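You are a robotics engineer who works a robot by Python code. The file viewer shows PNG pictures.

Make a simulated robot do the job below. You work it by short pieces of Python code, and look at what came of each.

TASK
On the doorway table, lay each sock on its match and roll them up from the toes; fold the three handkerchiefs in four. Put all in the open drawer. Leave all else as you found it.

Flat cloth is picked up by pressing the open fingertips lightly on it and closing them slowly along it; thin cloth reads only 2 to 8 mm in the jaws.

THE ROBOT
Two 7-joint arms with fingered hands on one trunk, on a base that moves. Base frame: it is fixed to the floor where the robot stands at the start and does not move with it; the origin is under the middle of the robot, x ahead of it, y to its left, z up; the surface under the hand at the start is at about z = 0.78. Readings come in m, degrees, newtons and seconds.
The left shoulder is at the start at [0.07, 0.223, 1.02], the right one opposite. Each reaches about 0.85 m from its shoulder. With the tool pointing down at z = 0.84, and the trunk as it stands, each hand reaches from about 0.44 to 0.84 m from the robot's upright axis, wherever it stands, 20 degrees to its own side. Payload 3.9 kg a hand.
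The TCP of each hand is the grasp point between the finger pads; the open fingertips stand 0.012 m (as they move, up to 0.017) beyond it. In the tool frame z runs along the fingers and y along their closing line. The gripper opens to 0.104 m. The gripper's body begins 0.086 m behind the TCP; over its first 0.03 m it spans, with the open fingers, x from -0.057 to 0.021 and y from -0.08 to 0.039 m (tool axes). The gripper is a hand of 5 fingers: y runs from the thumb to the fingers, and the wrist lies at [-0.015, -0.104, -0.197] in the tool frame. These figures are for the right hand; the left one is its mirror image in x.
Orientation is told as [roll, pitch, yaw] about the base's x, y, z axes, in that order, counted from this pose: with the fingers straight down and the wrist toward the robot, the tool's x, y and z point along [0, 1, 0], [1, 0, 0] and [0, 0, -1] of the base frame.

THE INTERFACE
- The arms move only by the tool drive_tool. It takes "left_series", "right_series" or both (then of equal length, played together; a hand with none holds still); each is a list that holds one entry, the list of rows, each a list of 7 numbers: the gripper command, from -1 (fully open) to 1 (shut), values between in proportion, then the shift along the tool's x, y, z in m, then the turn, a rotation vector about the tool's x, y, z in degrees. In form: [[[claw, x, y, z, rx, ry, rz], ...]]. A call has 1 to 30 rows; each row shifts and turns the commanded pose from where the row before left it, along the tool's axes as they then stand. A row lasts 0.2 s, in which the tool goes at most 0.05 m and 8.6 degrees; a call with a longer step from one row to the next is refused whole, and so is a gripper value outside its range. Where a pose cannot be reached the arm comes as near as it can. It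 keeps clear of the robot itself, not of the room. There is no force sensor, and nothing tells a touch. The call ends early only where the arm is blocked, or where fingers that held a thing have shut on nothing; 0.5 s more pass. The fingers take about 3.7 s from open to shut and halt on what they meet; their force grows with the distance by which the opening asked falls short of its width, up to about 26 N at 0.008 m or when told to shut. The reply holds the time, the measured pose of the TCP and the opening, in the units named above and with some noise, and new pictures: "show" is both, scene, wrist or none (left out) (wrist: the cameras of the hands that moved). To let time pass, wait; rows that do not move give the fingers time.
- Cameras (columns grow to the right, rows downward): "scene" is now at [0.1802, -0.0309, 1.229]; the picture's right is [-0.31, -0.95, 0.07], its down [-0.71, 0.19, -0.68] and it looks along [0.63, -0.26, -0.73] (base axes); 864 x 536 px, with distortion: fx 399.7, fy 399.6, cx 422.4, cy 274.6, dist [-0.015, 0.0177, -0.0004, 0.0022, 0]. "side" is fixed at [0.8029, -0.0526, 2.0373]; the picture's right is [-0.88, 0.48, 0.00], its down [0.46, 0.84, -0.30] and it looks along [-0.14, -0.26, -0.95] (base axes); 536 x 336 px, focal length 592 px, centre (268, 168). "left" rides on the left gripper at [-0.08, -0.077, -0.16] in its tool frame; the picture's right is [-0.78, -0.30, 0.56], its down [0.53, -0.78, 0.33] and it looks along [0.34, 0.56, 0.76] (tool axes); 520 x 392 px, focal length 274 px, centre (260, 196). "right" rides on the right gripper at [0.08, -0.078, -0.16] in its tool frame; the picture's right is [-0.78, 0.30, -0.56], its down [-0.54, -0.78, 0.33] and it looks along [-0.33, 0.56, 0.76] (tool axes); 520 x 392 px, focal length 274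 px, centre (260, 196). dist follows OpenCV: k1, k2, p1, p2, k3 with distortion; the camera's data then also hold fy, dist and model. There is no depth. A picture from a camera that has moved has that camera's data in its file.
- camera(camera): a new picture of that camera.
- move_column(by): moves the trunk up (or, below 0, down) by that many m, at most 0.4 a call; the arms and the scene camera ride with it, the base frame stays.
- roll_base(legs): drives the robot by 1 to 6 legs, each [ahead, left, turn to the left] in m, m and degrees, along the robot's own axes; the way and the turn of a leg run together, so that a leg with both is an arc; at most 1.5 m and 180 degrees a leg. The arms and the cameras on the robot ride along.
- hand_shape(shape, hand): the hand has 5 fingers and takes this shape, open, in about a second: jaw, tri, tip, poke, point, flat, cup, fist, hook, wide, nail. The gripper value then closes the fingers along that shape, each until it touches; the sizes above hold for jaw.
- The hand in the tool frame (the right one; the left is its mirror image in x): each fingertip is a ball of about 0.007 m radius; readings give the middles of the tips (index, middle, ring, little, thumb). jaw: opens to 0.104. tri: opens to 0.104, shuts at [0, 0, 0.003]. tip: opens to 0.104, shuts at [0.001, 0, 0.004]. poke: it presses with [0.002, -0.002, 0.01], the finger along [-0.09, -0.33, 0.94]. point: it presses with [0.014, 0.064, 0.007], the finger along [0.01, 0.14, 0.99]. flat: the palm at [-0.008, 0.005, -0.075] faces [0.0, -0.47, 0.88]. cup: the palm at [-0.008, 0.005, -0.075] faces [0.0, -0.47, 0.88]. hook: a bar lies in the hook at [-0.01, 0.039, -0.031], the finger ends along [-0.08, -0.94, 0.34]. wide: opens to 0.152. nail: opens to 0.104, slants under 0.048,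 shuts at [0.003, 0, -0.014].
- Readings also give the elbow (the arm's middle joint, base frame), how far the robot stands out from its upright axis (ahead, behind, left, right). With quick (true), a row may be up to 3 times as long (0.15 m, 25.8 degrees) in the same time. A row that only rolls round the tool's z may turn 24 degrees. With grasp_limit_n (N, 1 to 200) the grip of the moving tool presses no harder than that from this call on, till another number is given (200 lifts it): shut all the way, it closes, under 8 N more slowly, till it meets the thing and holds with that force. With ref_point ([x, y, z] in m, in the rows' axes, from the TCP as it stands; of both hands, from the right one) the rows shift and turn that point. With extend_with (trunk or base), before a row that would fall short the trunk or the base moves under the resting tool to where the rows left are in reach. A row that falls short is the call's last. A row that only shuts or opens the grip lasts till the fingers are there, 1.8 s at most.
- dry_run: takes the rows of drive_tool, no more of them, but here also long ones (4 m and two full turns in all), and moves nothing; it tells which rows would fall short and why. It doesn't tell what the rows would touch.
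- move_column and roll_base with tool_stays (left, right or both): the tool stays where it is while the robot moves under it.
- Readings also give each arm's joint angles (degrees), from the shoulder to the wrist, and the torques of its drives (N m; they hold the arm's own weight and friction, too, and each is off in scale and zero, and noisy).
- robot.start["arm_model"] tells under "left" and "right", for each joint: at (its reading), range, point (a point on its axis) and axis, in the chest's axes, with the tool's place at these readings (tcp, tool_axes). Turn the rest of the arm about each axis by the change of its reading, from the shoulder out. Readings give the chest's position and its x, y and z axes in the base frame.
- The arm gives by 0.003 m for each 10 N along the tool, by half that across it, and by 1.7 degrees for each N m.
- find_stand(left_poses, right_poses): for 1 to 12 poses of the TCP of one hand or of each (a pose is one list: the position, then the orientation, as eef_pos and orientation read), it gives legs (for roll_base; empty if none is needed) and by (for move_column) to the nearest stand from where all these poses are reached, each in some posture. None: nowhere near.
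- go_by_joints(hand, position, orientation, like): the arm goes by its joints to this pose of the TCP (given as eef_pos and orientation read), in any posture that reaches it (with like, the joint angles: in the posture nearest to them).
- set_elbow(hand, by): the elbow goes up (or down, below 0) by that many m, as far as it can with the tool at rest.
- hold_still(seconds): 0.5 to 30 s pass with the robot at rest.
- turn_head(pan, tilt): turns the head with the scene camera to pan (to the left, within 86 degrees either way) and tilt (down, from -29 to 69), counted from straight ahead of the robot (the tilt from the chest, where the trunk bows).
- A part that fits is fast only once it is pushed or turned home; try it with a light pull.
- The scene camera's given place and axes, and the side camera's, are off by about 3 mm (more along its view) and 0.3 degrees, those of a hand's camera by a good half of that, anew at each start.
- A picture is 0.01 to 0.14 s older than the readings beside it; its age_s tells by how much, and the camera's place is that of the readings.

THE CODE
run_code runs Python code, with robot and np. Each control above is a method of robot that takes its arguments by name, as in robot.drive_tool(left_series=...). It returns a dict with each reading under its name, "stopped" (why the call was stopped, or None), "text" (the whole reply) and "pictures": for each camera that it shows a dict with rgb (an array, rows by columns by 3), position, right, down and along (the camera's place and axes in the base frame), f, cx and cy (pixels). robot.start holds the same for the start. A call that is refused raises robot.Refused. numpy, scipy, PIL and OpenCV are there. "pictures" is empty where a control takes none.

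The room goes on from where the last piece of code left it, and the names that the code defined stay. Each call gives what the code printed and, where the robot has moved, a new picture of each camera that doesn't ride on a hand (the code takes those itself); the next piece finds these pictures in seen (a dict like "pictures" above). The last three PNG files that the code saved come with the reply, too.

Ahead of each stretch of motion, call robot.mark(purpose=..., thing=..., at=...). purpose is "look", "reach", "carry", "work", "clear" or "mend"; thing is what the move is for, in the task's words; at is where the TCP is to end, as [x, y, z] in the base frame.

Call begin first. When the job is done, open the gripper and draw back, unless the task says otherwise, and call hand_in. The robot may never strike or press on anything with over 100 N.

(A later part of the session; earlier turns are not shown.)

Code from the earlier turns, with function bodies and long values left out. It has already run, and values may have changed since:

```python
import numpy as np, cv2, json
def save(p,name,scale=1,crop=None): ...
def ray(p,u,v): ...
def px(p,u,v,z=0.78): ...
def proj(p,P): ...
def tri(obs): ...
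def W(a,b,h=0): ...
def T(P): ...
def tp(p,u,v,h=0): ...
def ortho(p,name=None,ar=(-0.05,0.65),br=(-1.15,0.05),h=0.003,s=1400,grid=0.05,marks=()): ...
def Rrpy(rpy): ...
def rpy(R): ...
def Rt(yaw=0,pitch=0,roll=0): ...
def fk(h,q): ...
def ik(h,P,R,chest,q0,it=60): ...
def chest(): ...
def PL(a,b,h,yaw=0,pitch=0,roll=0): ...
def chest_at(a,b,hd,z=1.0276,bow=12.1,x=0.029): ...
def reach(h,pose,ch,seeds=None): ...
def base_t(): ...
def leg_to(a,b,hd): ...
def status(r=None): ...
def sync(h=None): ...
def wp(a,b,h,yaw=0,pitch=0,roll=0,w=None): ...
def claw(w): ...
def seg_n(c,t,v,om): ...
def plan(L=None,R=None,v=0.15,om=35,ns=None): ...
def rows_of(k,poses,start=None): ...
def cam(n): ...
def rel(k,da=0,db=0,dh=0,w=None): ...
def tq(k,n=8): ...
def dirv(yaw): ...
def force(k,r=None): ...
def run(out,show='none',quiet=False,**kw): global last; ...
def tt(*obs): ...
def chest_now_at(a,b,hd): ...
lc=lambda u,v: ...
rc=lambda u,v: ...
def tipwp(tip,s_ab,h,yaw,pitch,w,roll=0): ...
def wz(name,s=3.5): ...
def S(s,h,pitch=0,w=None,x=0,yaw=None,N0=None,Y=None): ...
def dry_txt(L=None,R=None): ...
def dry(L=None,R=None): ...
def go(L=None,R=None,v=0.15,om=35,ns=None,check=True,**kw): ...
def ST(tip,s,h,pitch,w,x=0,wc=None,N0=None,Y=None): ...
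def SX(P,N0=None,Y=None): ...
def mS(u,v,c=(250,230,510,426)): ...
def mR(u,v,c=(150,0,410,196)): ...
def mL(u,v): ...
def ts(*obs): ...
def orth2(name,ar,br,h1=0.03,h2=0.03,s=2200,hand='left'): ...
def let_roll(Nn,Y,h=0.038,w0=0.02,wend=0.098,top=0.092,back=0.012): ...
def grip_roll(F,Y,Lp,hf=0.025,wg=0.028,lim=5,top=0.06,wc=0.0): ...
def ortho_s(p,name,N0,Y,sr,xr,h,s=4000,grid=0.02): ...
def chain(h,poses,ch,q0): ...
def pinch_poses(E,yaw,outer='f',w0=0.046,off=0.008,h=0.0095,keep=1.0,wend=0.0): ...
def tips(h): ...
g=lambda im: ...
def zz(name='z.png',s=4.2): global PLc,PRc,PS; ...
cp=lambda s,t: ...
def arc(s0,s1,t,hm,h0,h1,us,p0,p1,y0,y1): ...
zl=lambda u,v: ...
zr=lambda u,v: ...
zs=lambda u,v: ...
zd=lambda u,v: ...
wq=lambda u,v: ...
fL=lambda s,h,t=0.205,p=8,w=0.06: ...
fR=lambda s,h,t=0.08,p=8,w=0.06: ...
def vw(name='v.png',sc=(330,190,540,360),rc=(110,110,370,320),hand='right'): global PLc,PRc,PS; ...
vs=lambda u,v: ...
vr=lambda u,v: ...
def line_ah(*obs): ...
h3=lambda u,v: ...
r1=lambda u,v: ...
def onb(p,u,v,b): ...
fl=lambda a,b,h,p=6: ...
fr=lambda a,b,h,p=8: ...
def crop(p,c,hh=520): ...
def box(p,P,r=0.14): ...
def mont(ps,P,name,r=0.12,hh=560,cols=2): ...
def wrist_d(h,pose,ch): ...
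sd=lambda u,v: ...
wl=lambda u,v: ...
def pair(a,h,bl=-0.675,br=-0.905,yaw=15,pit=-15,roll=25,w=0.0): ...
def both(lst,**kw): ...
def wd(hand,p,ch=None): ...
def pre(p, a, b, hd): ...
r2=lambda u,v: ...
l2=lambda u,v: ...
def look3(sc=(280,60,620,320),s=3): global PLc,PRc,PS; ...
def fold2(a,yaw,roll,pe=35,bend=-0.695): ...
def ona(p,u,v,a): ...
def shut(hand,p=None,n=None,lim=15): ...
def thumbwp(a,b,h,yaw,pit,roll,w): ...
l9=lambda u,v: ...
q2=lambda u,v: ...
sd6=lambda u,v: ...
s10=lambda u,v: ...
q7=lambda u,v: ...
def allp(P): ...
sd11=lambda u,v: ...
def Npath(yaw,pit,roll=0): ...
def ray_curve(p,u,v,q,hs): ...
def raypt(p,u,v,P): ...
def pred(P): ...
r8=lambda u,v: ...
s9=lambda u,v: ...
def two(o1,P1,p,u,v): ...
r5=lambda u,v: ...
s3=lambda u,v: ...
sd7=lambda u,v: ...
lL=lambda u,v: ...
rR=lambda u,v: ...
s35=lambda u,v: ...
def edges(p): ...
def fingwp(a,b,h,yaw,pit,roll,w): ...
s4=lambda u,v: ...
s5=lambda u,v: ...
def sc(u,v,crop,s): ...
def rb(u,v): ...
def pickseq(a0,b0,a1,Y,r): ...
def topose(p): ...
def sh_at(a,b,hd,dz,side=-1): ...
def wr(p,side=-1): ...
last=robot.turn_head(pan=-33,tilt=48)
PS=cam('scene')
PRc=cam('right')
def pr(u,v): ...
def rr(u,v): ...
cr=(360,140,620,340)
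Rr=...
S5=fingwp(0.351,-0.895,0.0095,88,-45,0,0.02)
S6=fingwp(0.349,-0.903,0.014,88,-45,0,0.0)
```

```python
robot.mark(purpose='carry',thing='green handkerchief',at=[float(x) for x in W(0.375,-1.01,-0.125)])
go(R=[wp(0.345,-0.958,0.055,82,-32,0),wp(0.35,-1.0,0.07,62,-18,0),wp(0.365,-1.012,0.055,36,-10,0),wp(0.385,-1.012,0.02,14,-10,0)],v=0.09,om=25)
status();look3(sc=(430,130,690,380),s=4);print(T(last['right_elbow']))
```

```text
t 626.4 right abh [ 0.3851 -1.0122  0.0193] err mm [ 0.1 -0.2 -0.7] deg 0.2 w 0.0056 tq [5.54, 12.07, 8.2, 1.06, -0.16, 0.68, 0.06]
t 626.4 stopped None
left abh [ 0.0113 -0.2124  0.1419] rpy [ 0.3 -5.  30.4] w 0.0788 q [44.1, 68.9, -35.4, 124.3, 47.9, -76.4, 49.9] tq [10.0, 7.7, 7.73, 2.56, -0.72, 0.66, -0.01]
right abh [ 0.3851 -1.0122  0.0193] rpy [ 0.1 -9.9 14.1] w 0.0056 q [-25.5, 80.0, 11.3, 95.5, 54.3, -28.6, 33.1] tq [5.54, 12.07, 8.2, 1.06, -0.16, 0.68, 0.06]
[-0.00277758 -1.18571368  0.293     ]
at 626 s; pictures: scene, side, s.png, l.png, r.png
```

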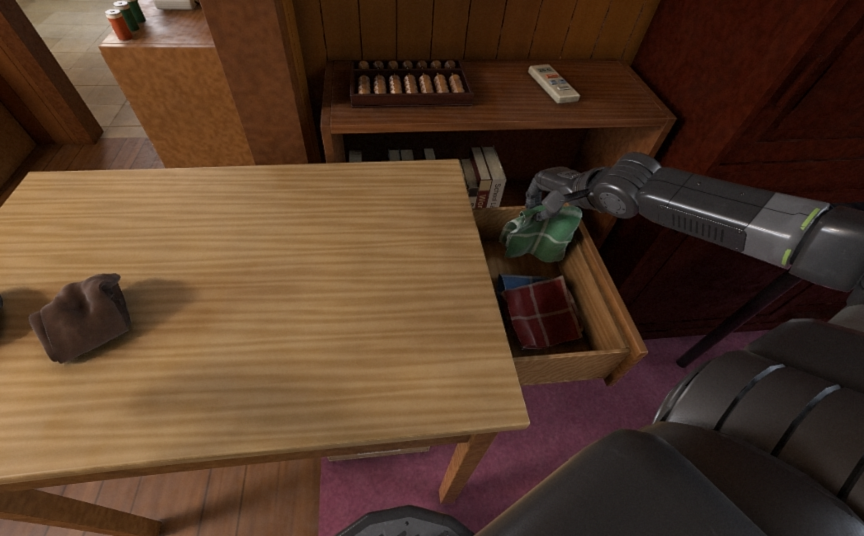

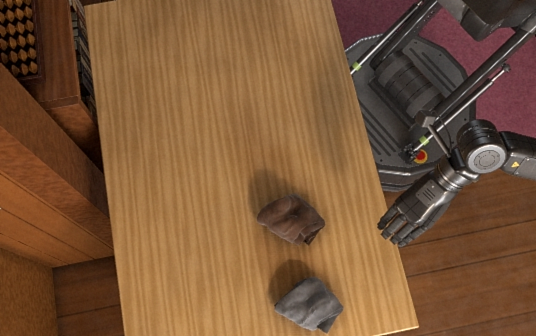

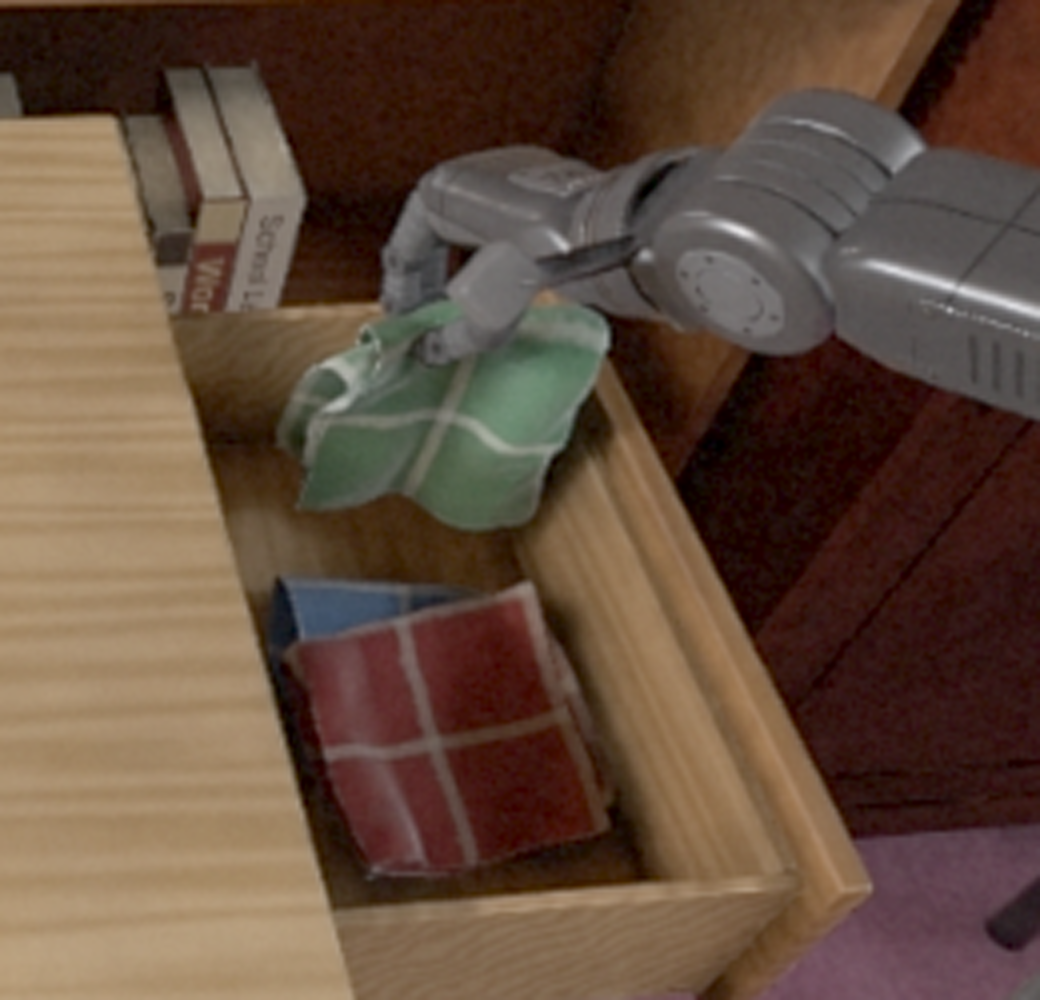

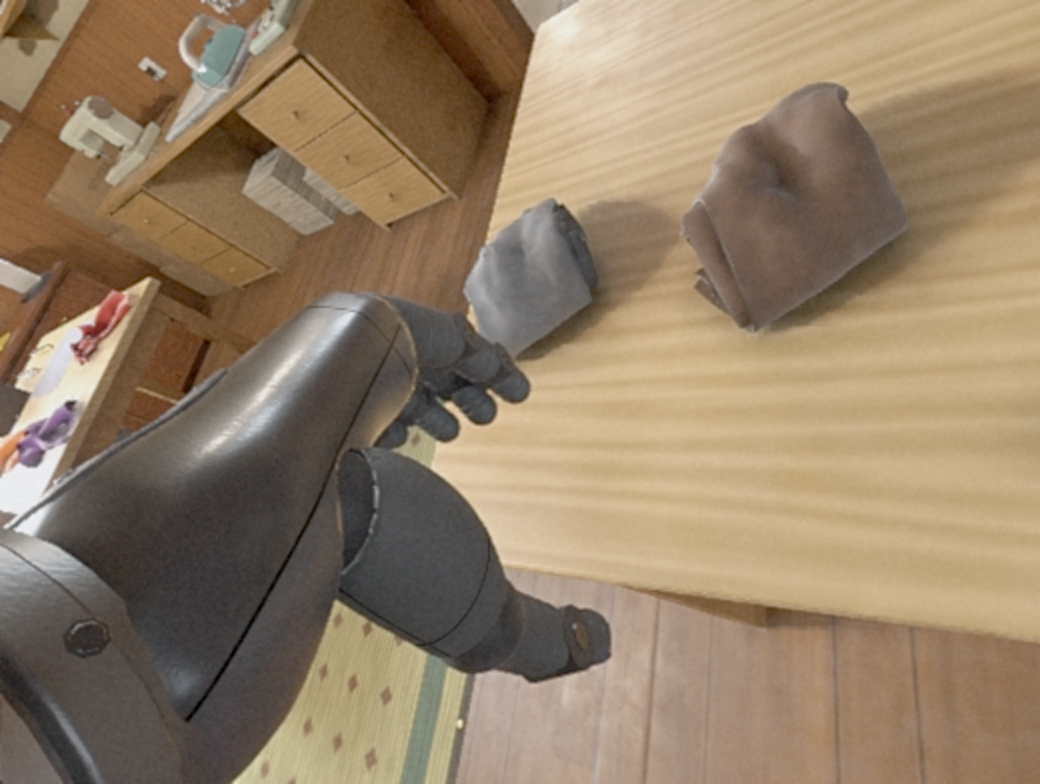

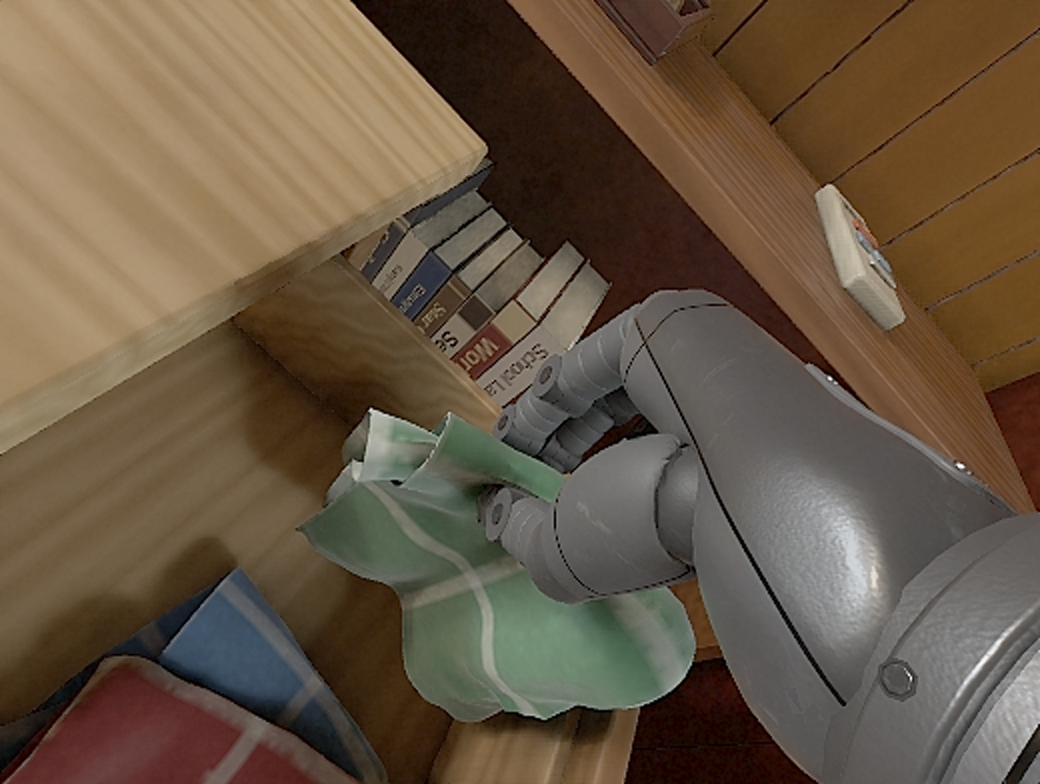

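```python
cr=(430,130,690,380)
print('BL');tt(sc(298,508,cr,4),r2(297,530))
print('mid bottom');tt(sc(405,494,cr,4),r2(403,604))
print('BR');tt(sc(500,527,cr,4),r2(462,720))
print('cross');tt(sc(447,415,cr,4),r2(473,577))
print('right stripe end');tt(sc(562,450,cr,4),r2(532,715))
print('crR');tt(sc(608,330,cr,4),r2(694,650))
print('crL outer');tt(sc(362,333,cr,4),r2(447,414))
print('crL inner');tt(sc(312,367,cr,4),r2(371,409))
save(g(PRc['rgb']),'r.png',7,(135,185,275,320))
save(g(PS['rgb']),'s.png',10,(490,190,595,275))
```

```text
BL
[ 0.3796 -0.9715 -0.0958] [0.1 0.1]
mid bottom
[ 0.3864 -1.0346 -0.0977] [0.6 0.6]
BR
[ 0.3629 -1.0874 -0.1012] [5.1 5.1]
cross
[ 0.3819 -1.0361 -0.0303] [1.2 1.2]
right stripe end
[ 0.3581 -1.0911 -0.0373] [2.2 2.2]
crR
[ 0.3922 -1.1117  0.0166] [2. 2.]
crL outer
[ 0.3812 -0.9765  0.0323] [1. 1.]
crL inner
[ 0.3821 -0.9577  0.0082] [0.3 0.3]
at 626 s; pictures: r.png, s.png
```

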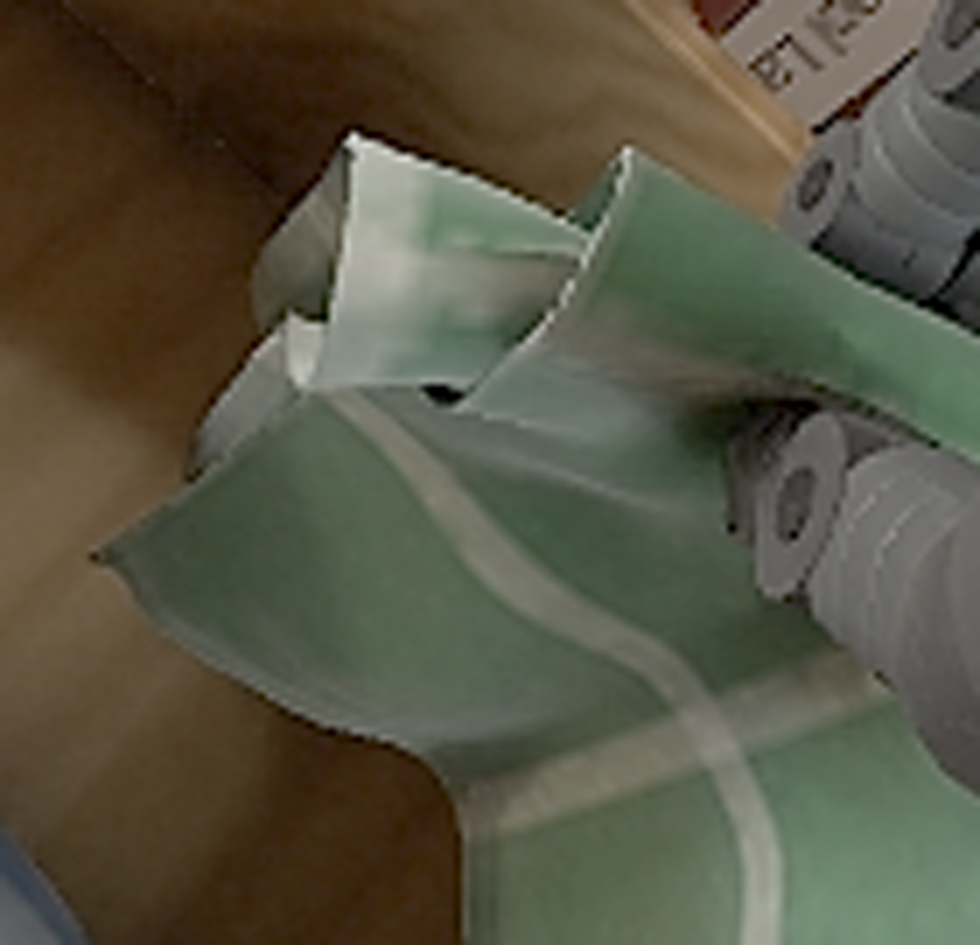

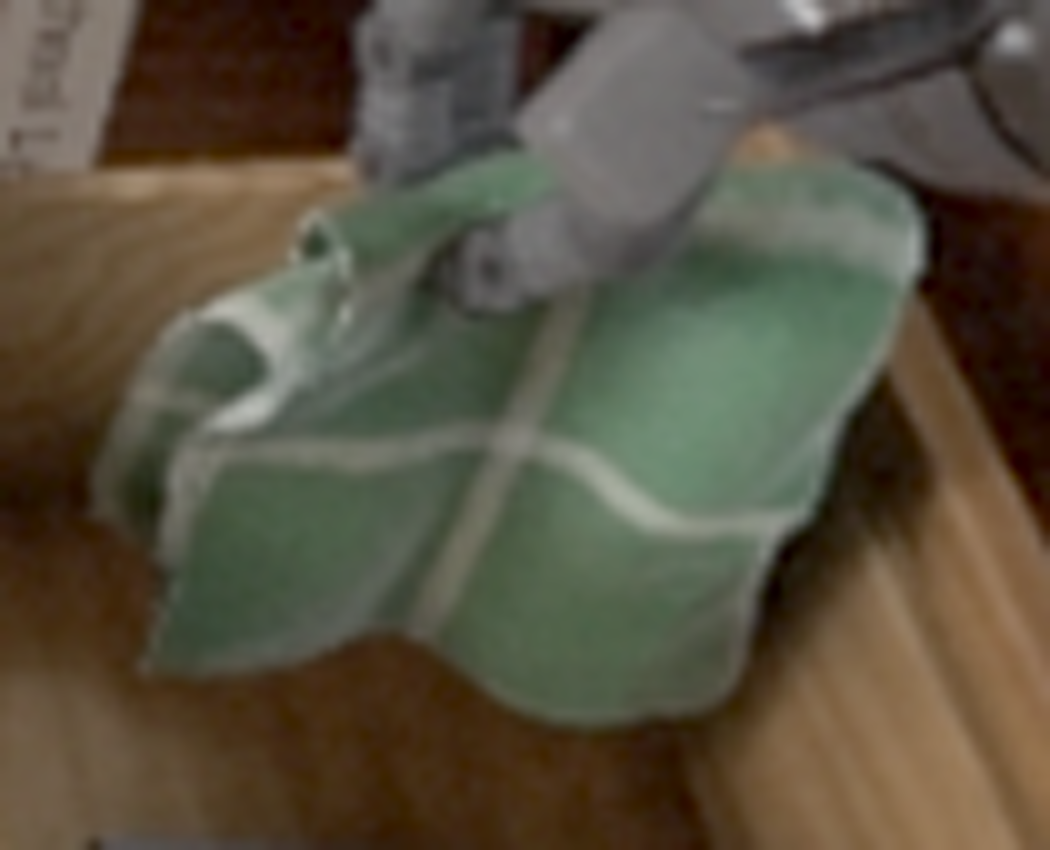

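```python
P1=wp(0.398,-0.995,-0.022,13,-36,0)
print(dry_txt(None,[P1,wp(0.405,-0.993,-0.05,13,-38,0),wp(0.378,-0.992,-0.083,13,-34,0),wp(0.357,-0.992,-0.112,13,-27,0)])[:120])
go(R=[P1],v=0.07,om=22)
status();look3(sc=(450,170,670,370),s=5);print(T(last['right_elbow']))
```

```text
every row is in reach
right fingertips at the last pose, as now bent (base frame): [[0.56, -0.997, 0.669], [0.558, -1.01
t 628.5 right abh [ 0.3979 -0.9946 -0.0222] err mm [-0.1  0.4 -0.2] deg 0.1 w 0.0056 tq [4.25, 10.8, 6.37, 4.19, -0.08, 0.91, 0.05]
t 628.5 stopped None
left abh [ 0.0109 -0.2121  0.1418] rpy [ 0.2 -5.  30.4] w 0.0788 q [44.1, 68.9, -35.4, 124.3, 47.9, -76.5, 49.9] tq [9.97, 7.67, 7.75, 2.69, -0.76, 0.67, -0.01]
right abh [ 0.3979 -0.9946 -0.0222] rpy [ -0.1 -36.   13.1] w 0.0056 q [-15.2, 46.4, 13.8, 91.9, 19.1, -10.3, 30.6] tq [4.25, 10.8, 6.37, 4.19, -0.08, 0.91, 0.05]
[-0.0812991  -1.13288027  0.133     ]
at 629 s; pictures: scene, side, s.png, l.png, r.png
```

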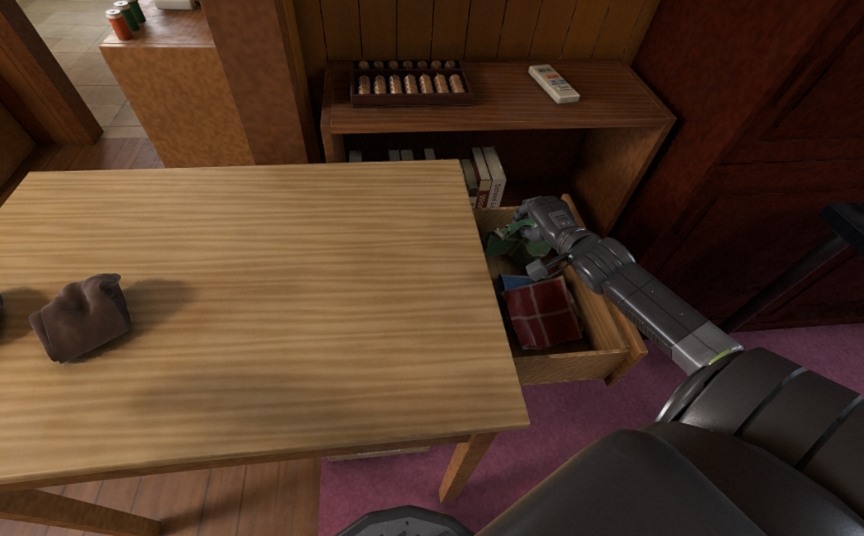

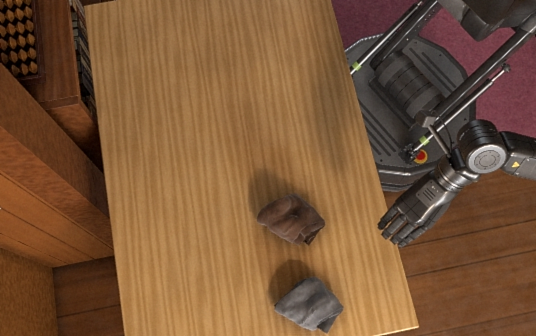

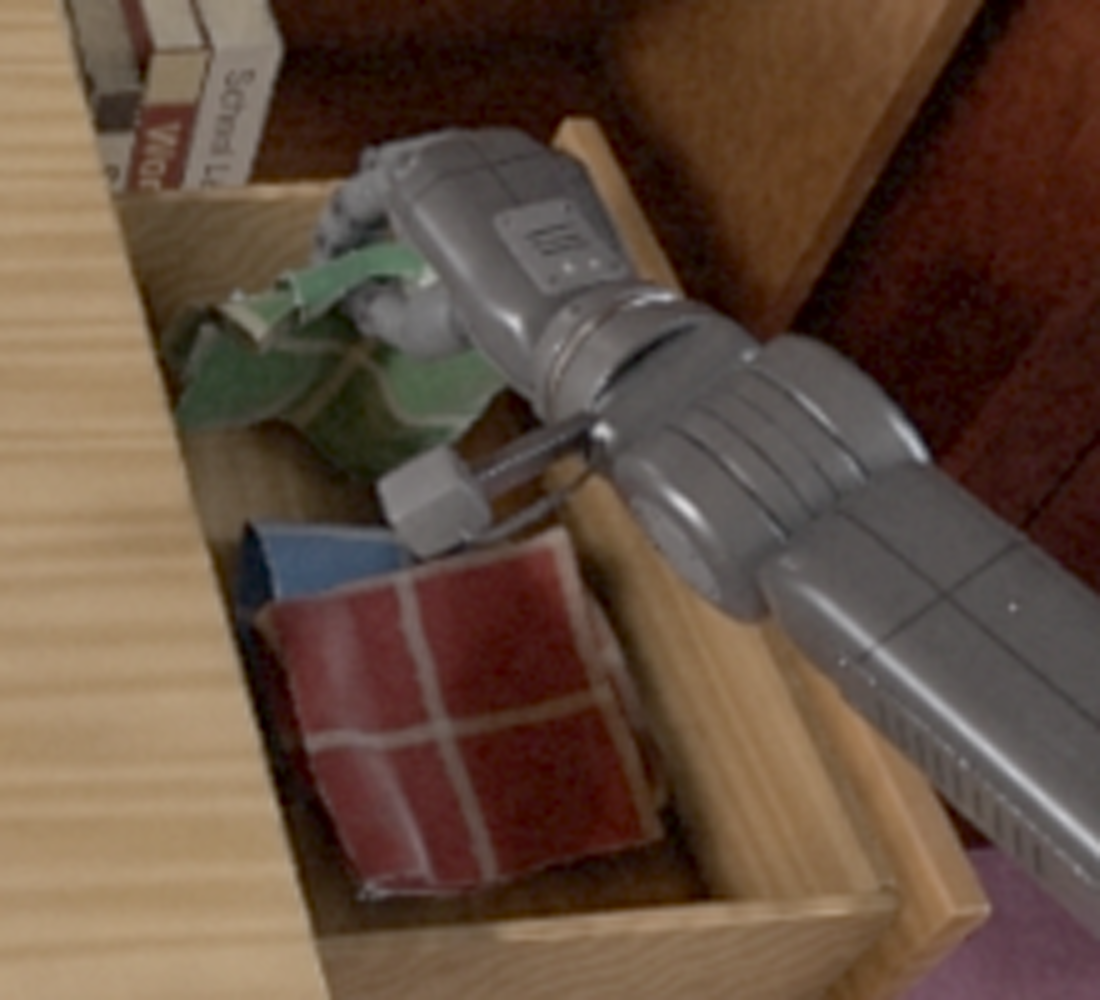

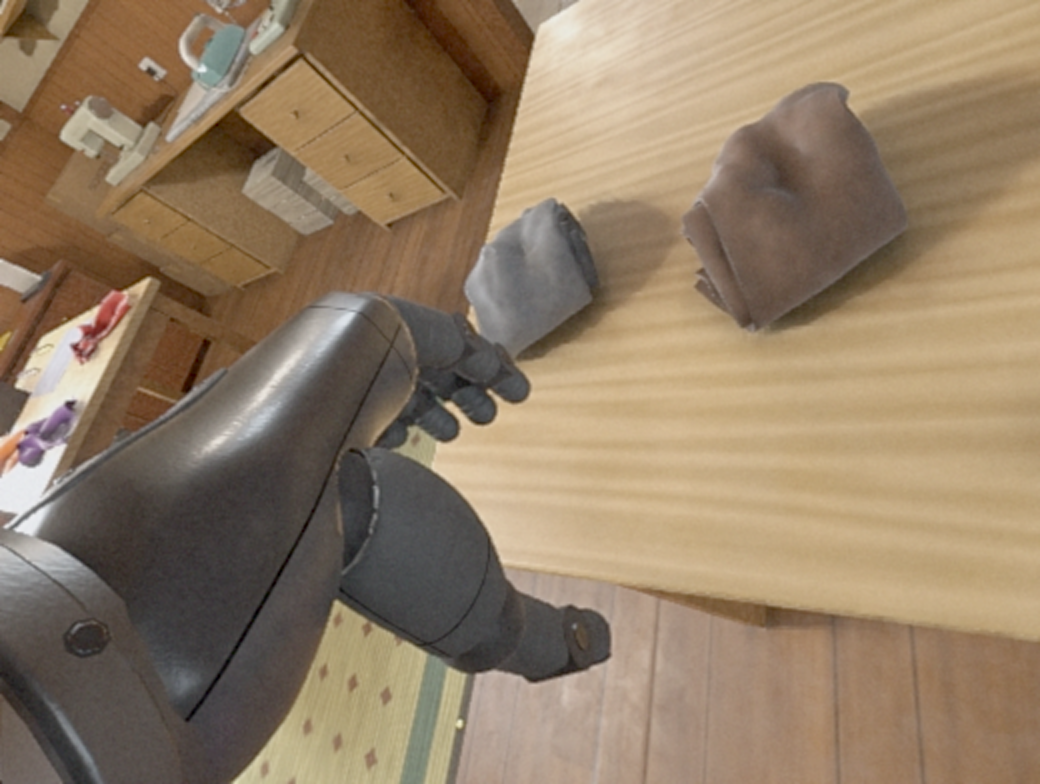

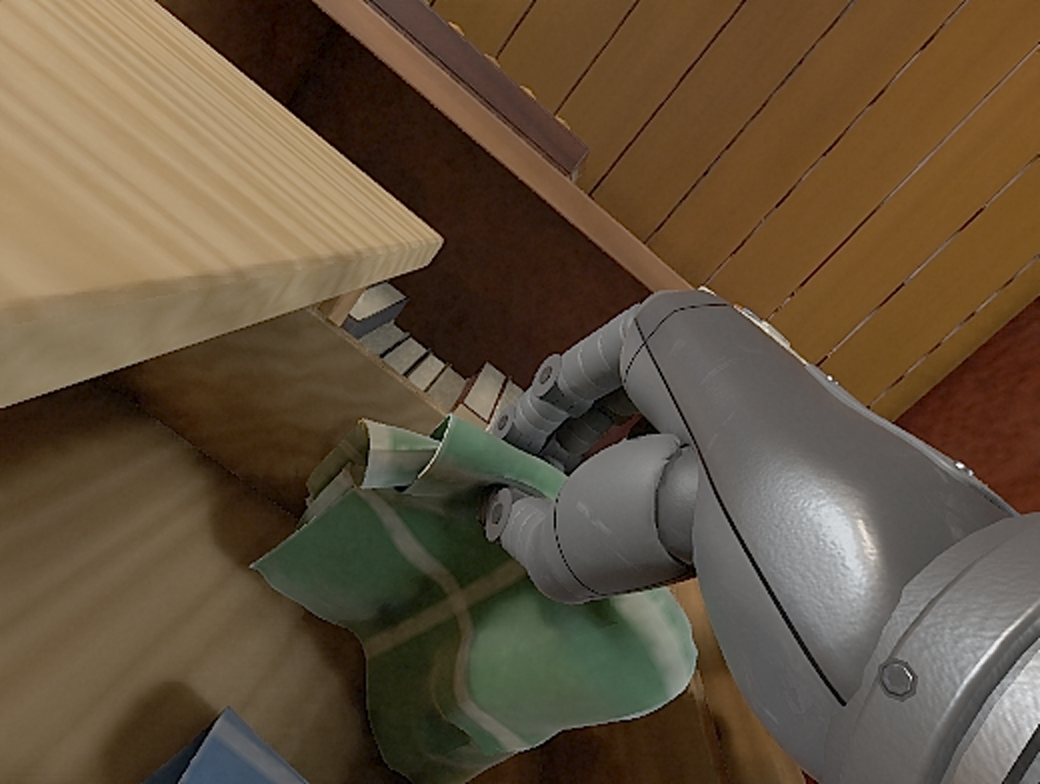

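```python
cr=(450,170,670,370)
print('BL');tt(sc(176,428,cr,5),r2(250,568))
print('mid bottom');tt(sc(293,422,cr,5),r2(366,648))
print('BR');tt(sc(365,478,cr,5),r2(410,778))
print('cross');tt(sc(360,352,cr,5),r2(458,600))
print('rear L');tt(sc(160,352,cr,5),r2(308,490))
print('far wall',tp(PRc,250/2,485/2,-0.157),tp(PRc,130/2,402/2,-0.157))
```

```text
BL
[ 0.4087 -0.939  -0.1227] [0.8 0.8]
mid bottom
[ 0.4232 -1.0009 -0.1391] [0.3 0.3]
BR
[ 0.7237 -1.228  -0.5709] [5.1 5.1]
cross
[ 0.4047 -1.0111 -0.0736] [1. 1.]
rear L
[ 0.439  -0.9353 -0.1017] [1.4 1.4]
far wall [ 0.4873 -0.9056 -0.157 ] [ 0.4856 -0.83   -0.157 ]
at 629 s; pictures: none, as the robot has not moved
```

```python
Rr=[wp(0.43,-0.995,-0.017,13,-36,0),wp(0.424,-0.995,-0.031,13,-36,0),wp(0.398,-0.995,-0.05,13,-36,0),wp(0.372,-0.995,-0.072,13,-34,0)]
go(R=Rr,v=0.05,om=22)
status();look3(sc=(450,170,670,370),s=5);print(T(last['right_elbow']))
```

```text
t 633.1 right abh [ 0.3726 -0.9944 -0.0724] err mm [ 0.6  0.6 -0.4] deg 0.1 w 0.0056 tq [3.6, 10.14, 5.69, 4.25, -0.1, 0.99, 0.03]
t 633.1 stopped None
left abh [ 0.0108 -0.2122  0.1418] rpy [ 0.2 -5.  30.4] w 0.0788 q [44.1, 68.9, -35.4, 124.3, 47.9, -76.4, 49.9] tq [9.99, 7.66, 7.79, 2.68, -0.72, 0.65, -0.01]
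right abh [ 0.3726 -0.9944 -0.0724] rpy [  0.  -34.1  13. ] w 0.0056 q [-16.4, 41.8, 12.3, 88.8, 17.2, -6.4, 28.4] tq [3.6, 10.14, 5.69, 4.25, -0.1, 0.99, 0.03]
[-0.09976314 -1.12087696  0.116     ]
at 633 s; pictures: scene, side, s.png, l.png, r.png
```

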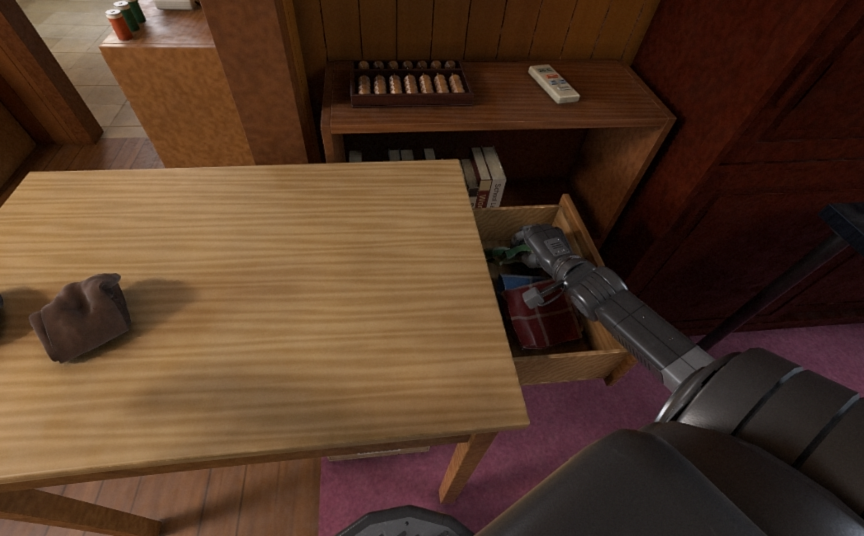

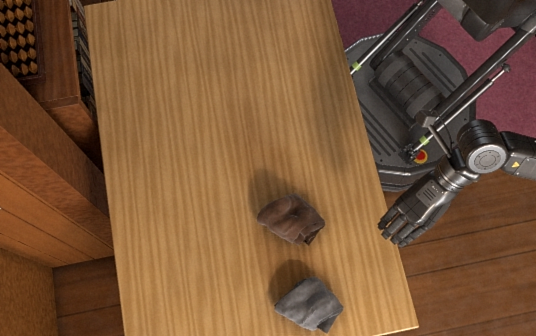

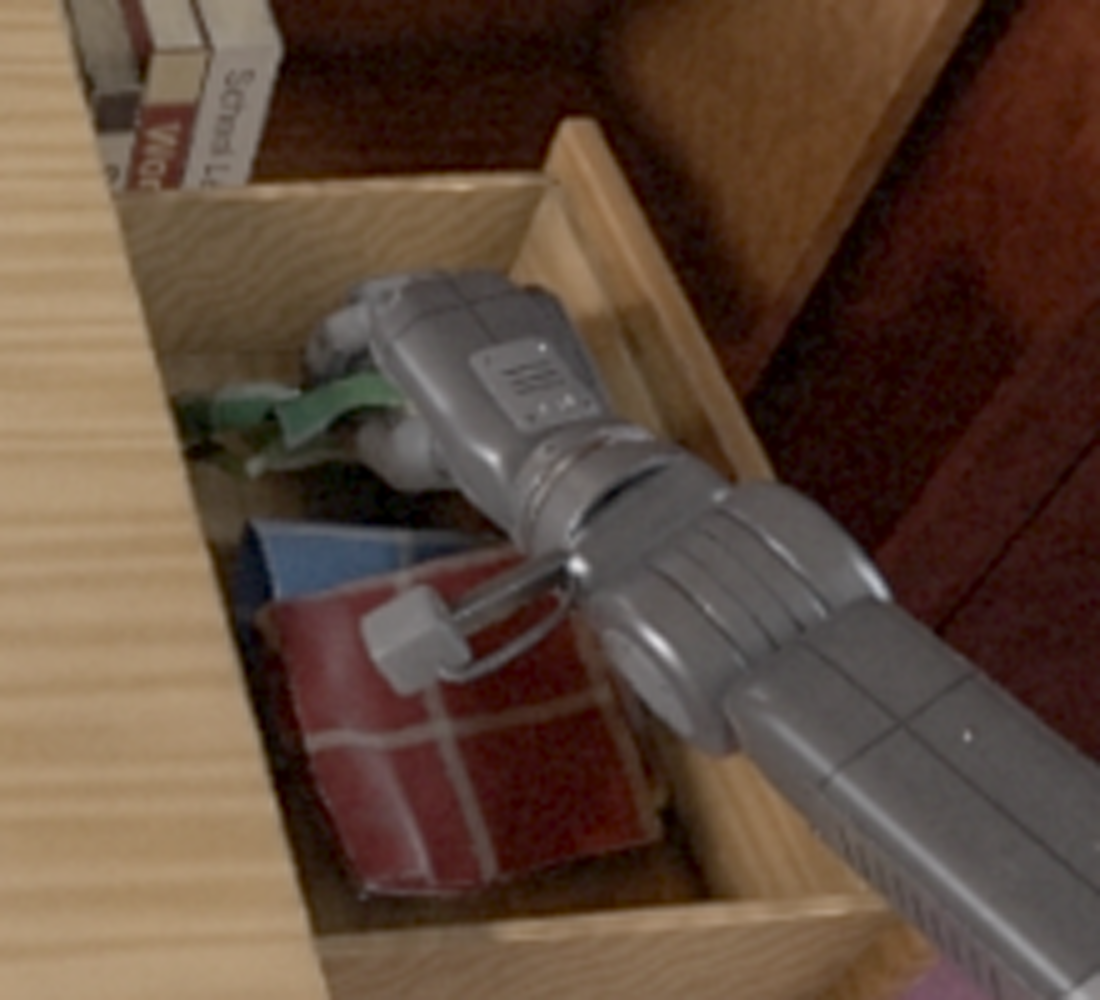

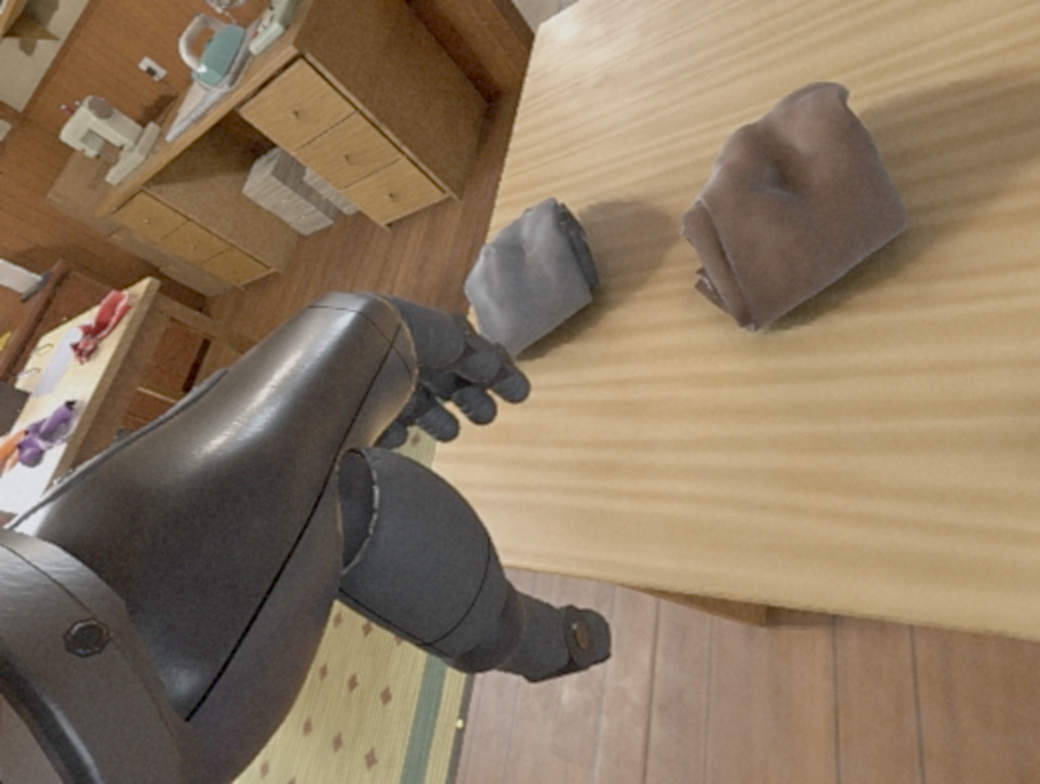

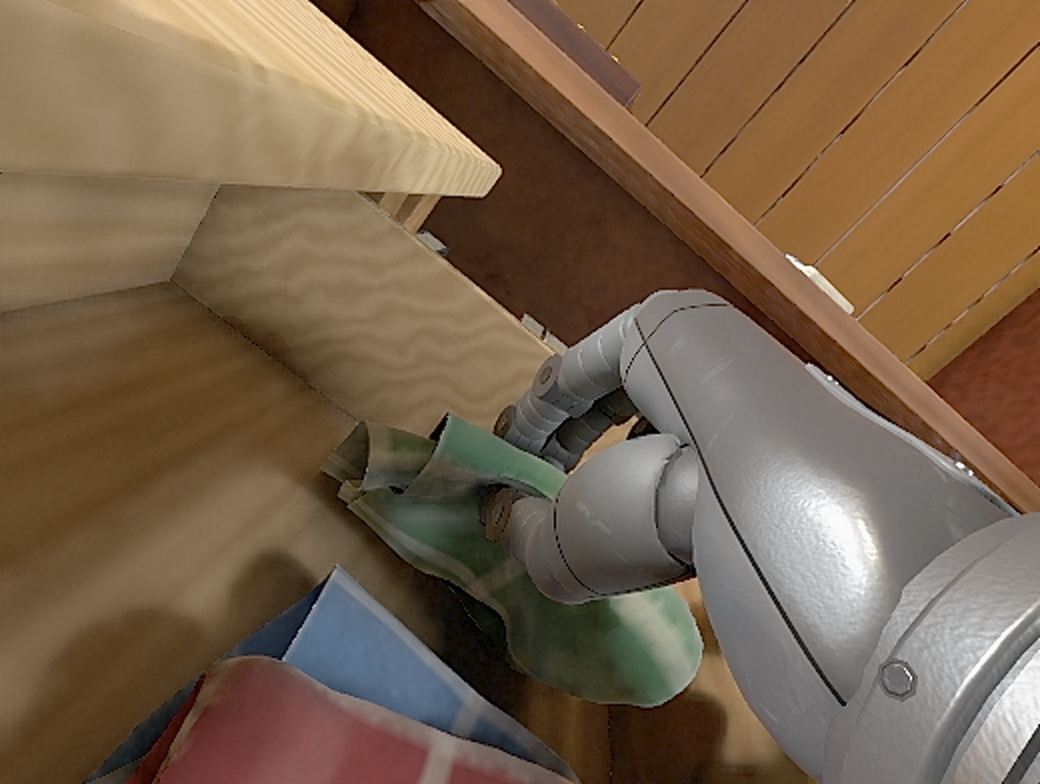

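```python
Rr=[wp(0.355,-0.995,-0.092,13,-31,0),wp(0.349,-0.995,-0.11,13,-28,0)]
go(R=Rr,v=0.05,om=22)
status();look3(sc=(450,190,650,370),s=5);print(T(last['right_elbow']));print(tips('right'))
```

```text
t 637.0 right abh [ 0.3498 -0.9949 -0.1103] err mm [ 0.8  0.1 -0.3] deg 0.1 w 0.0056 tq [3.23, 10.3, 5.36, 4.18, 0.07, 0.84, 0.08]
t 637.0 stopped None
left abh [ 0.0108 -0.2122  0.1418] rpy [ 0.2 -5.  30.4] w 0.0788 q [44.1, 68.9, -35.4, 124.3, 47.9, -76.4, 49.9] tq [10.14, 7.74, 7.76, 2.54, -0.74, 0.63, -0.01]
right abh [ 0.3498 -0.9949 -0.1103] rpy [  0.  -28.1  13. ] w 0.0056 q [-17.5, 42.0, 9.4, 87.6, 17.8, -8.8, 28.5] tq [3.23, 10.3, 5.36, 4.18, 0.07, 0.84, 0.08]
[-0.10357801 -1.12207978  0.117     ]
[[ 0.3571654  -0.98556717 -0.10906611]
 [ 0.36070379 -1.00332637 -0.10867814]
 [ 0.35931477 -1.02181263 -0.10833373]
 [ 0.35915547 -1.03673082 -0.09751188]
 [ 0.34626776 -0.99578037 -0.11290173]]
at 637 s; pictures: scene, side, s.png, l.png, r.png
```

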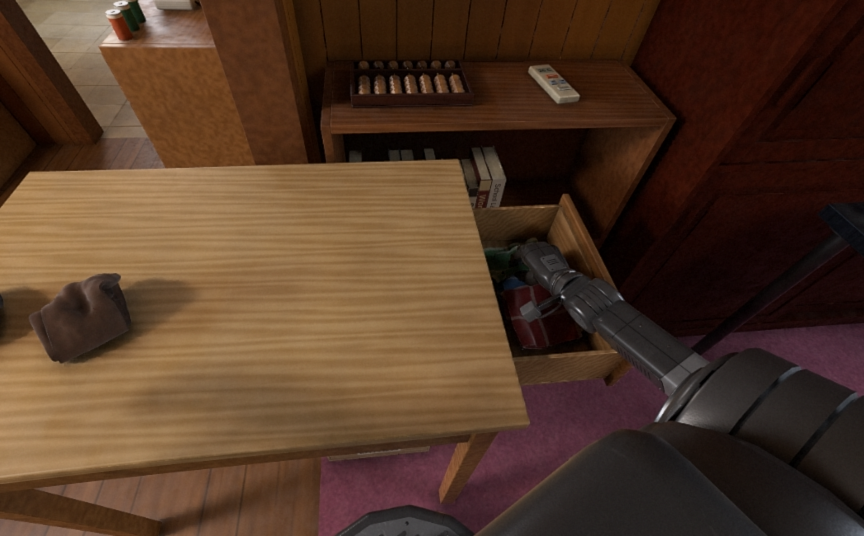

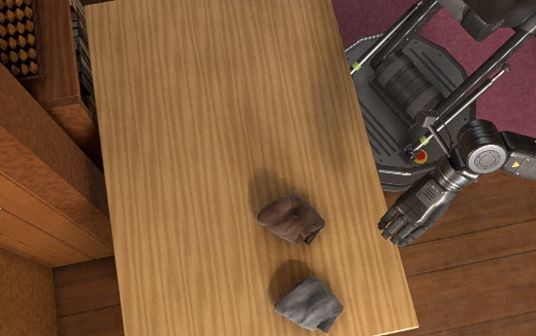

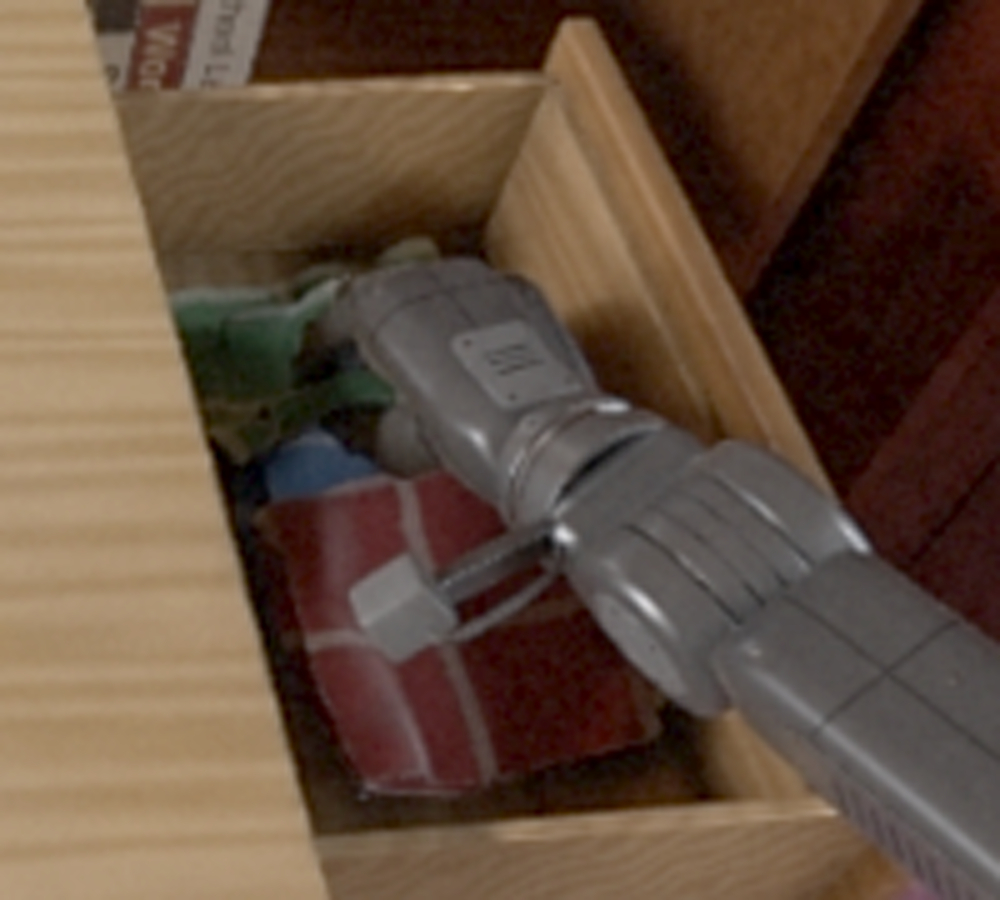

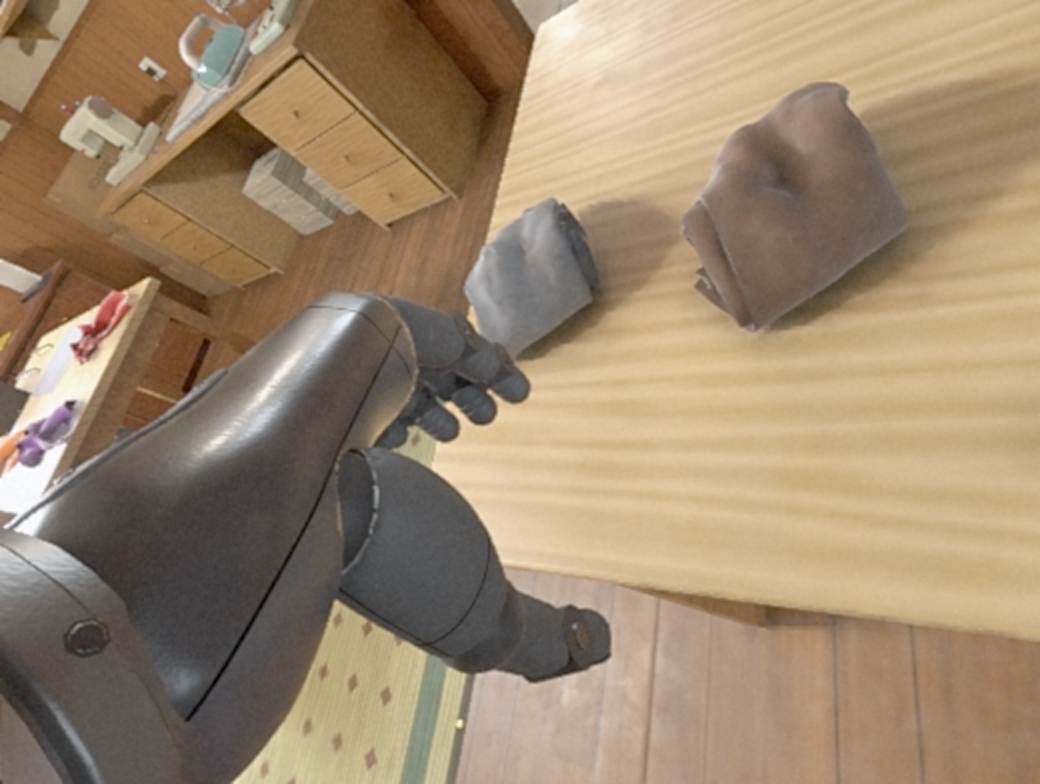

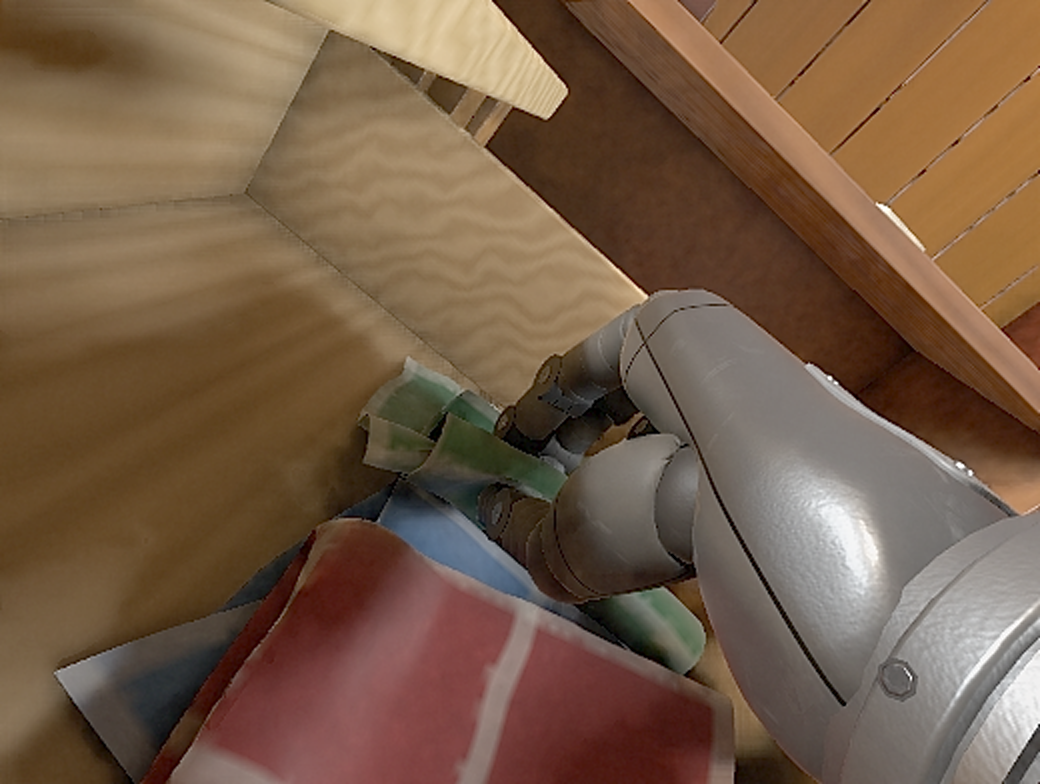

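```python
robot.mark(purpose='clear',thing='green handkerchief',at=[float(x) for x in W(0.33,-0.99,0.05)])
go(R=[wp(0.347,-0.995,-0.106,13,-25,0,0.035),wp(0.336,-0.996,-0.094,13,-18,0,0.072)],ns=[6,7])
look3(sc=(450,190,650,370),s=5);PRb=PRc
print(tips('right'))
```

```text
t 640.0 right abh [ 0.3367 -0.9956 -0.0948] err mm [ 0.7  0.4 -0.8] deg 0.3 w 0.0708 tq [2.99, 11.22, 6.58, 3.51, -0.1, 0.88, 0.06]
[[ 0.37627564 -0.98031329 -0.08395746]
 [ 0.37908024 -0.99752147 -0.08442919]
 [ 0.3824917  -1.01294924 -0.08120338]
 [ 0.38337543 -1.02885335 -0.06829492]
 [ 0.29690972 -1.00433809 -0.11121126]]
at 640 s; pictures: scene, side, s.png, l.png, r.png
```

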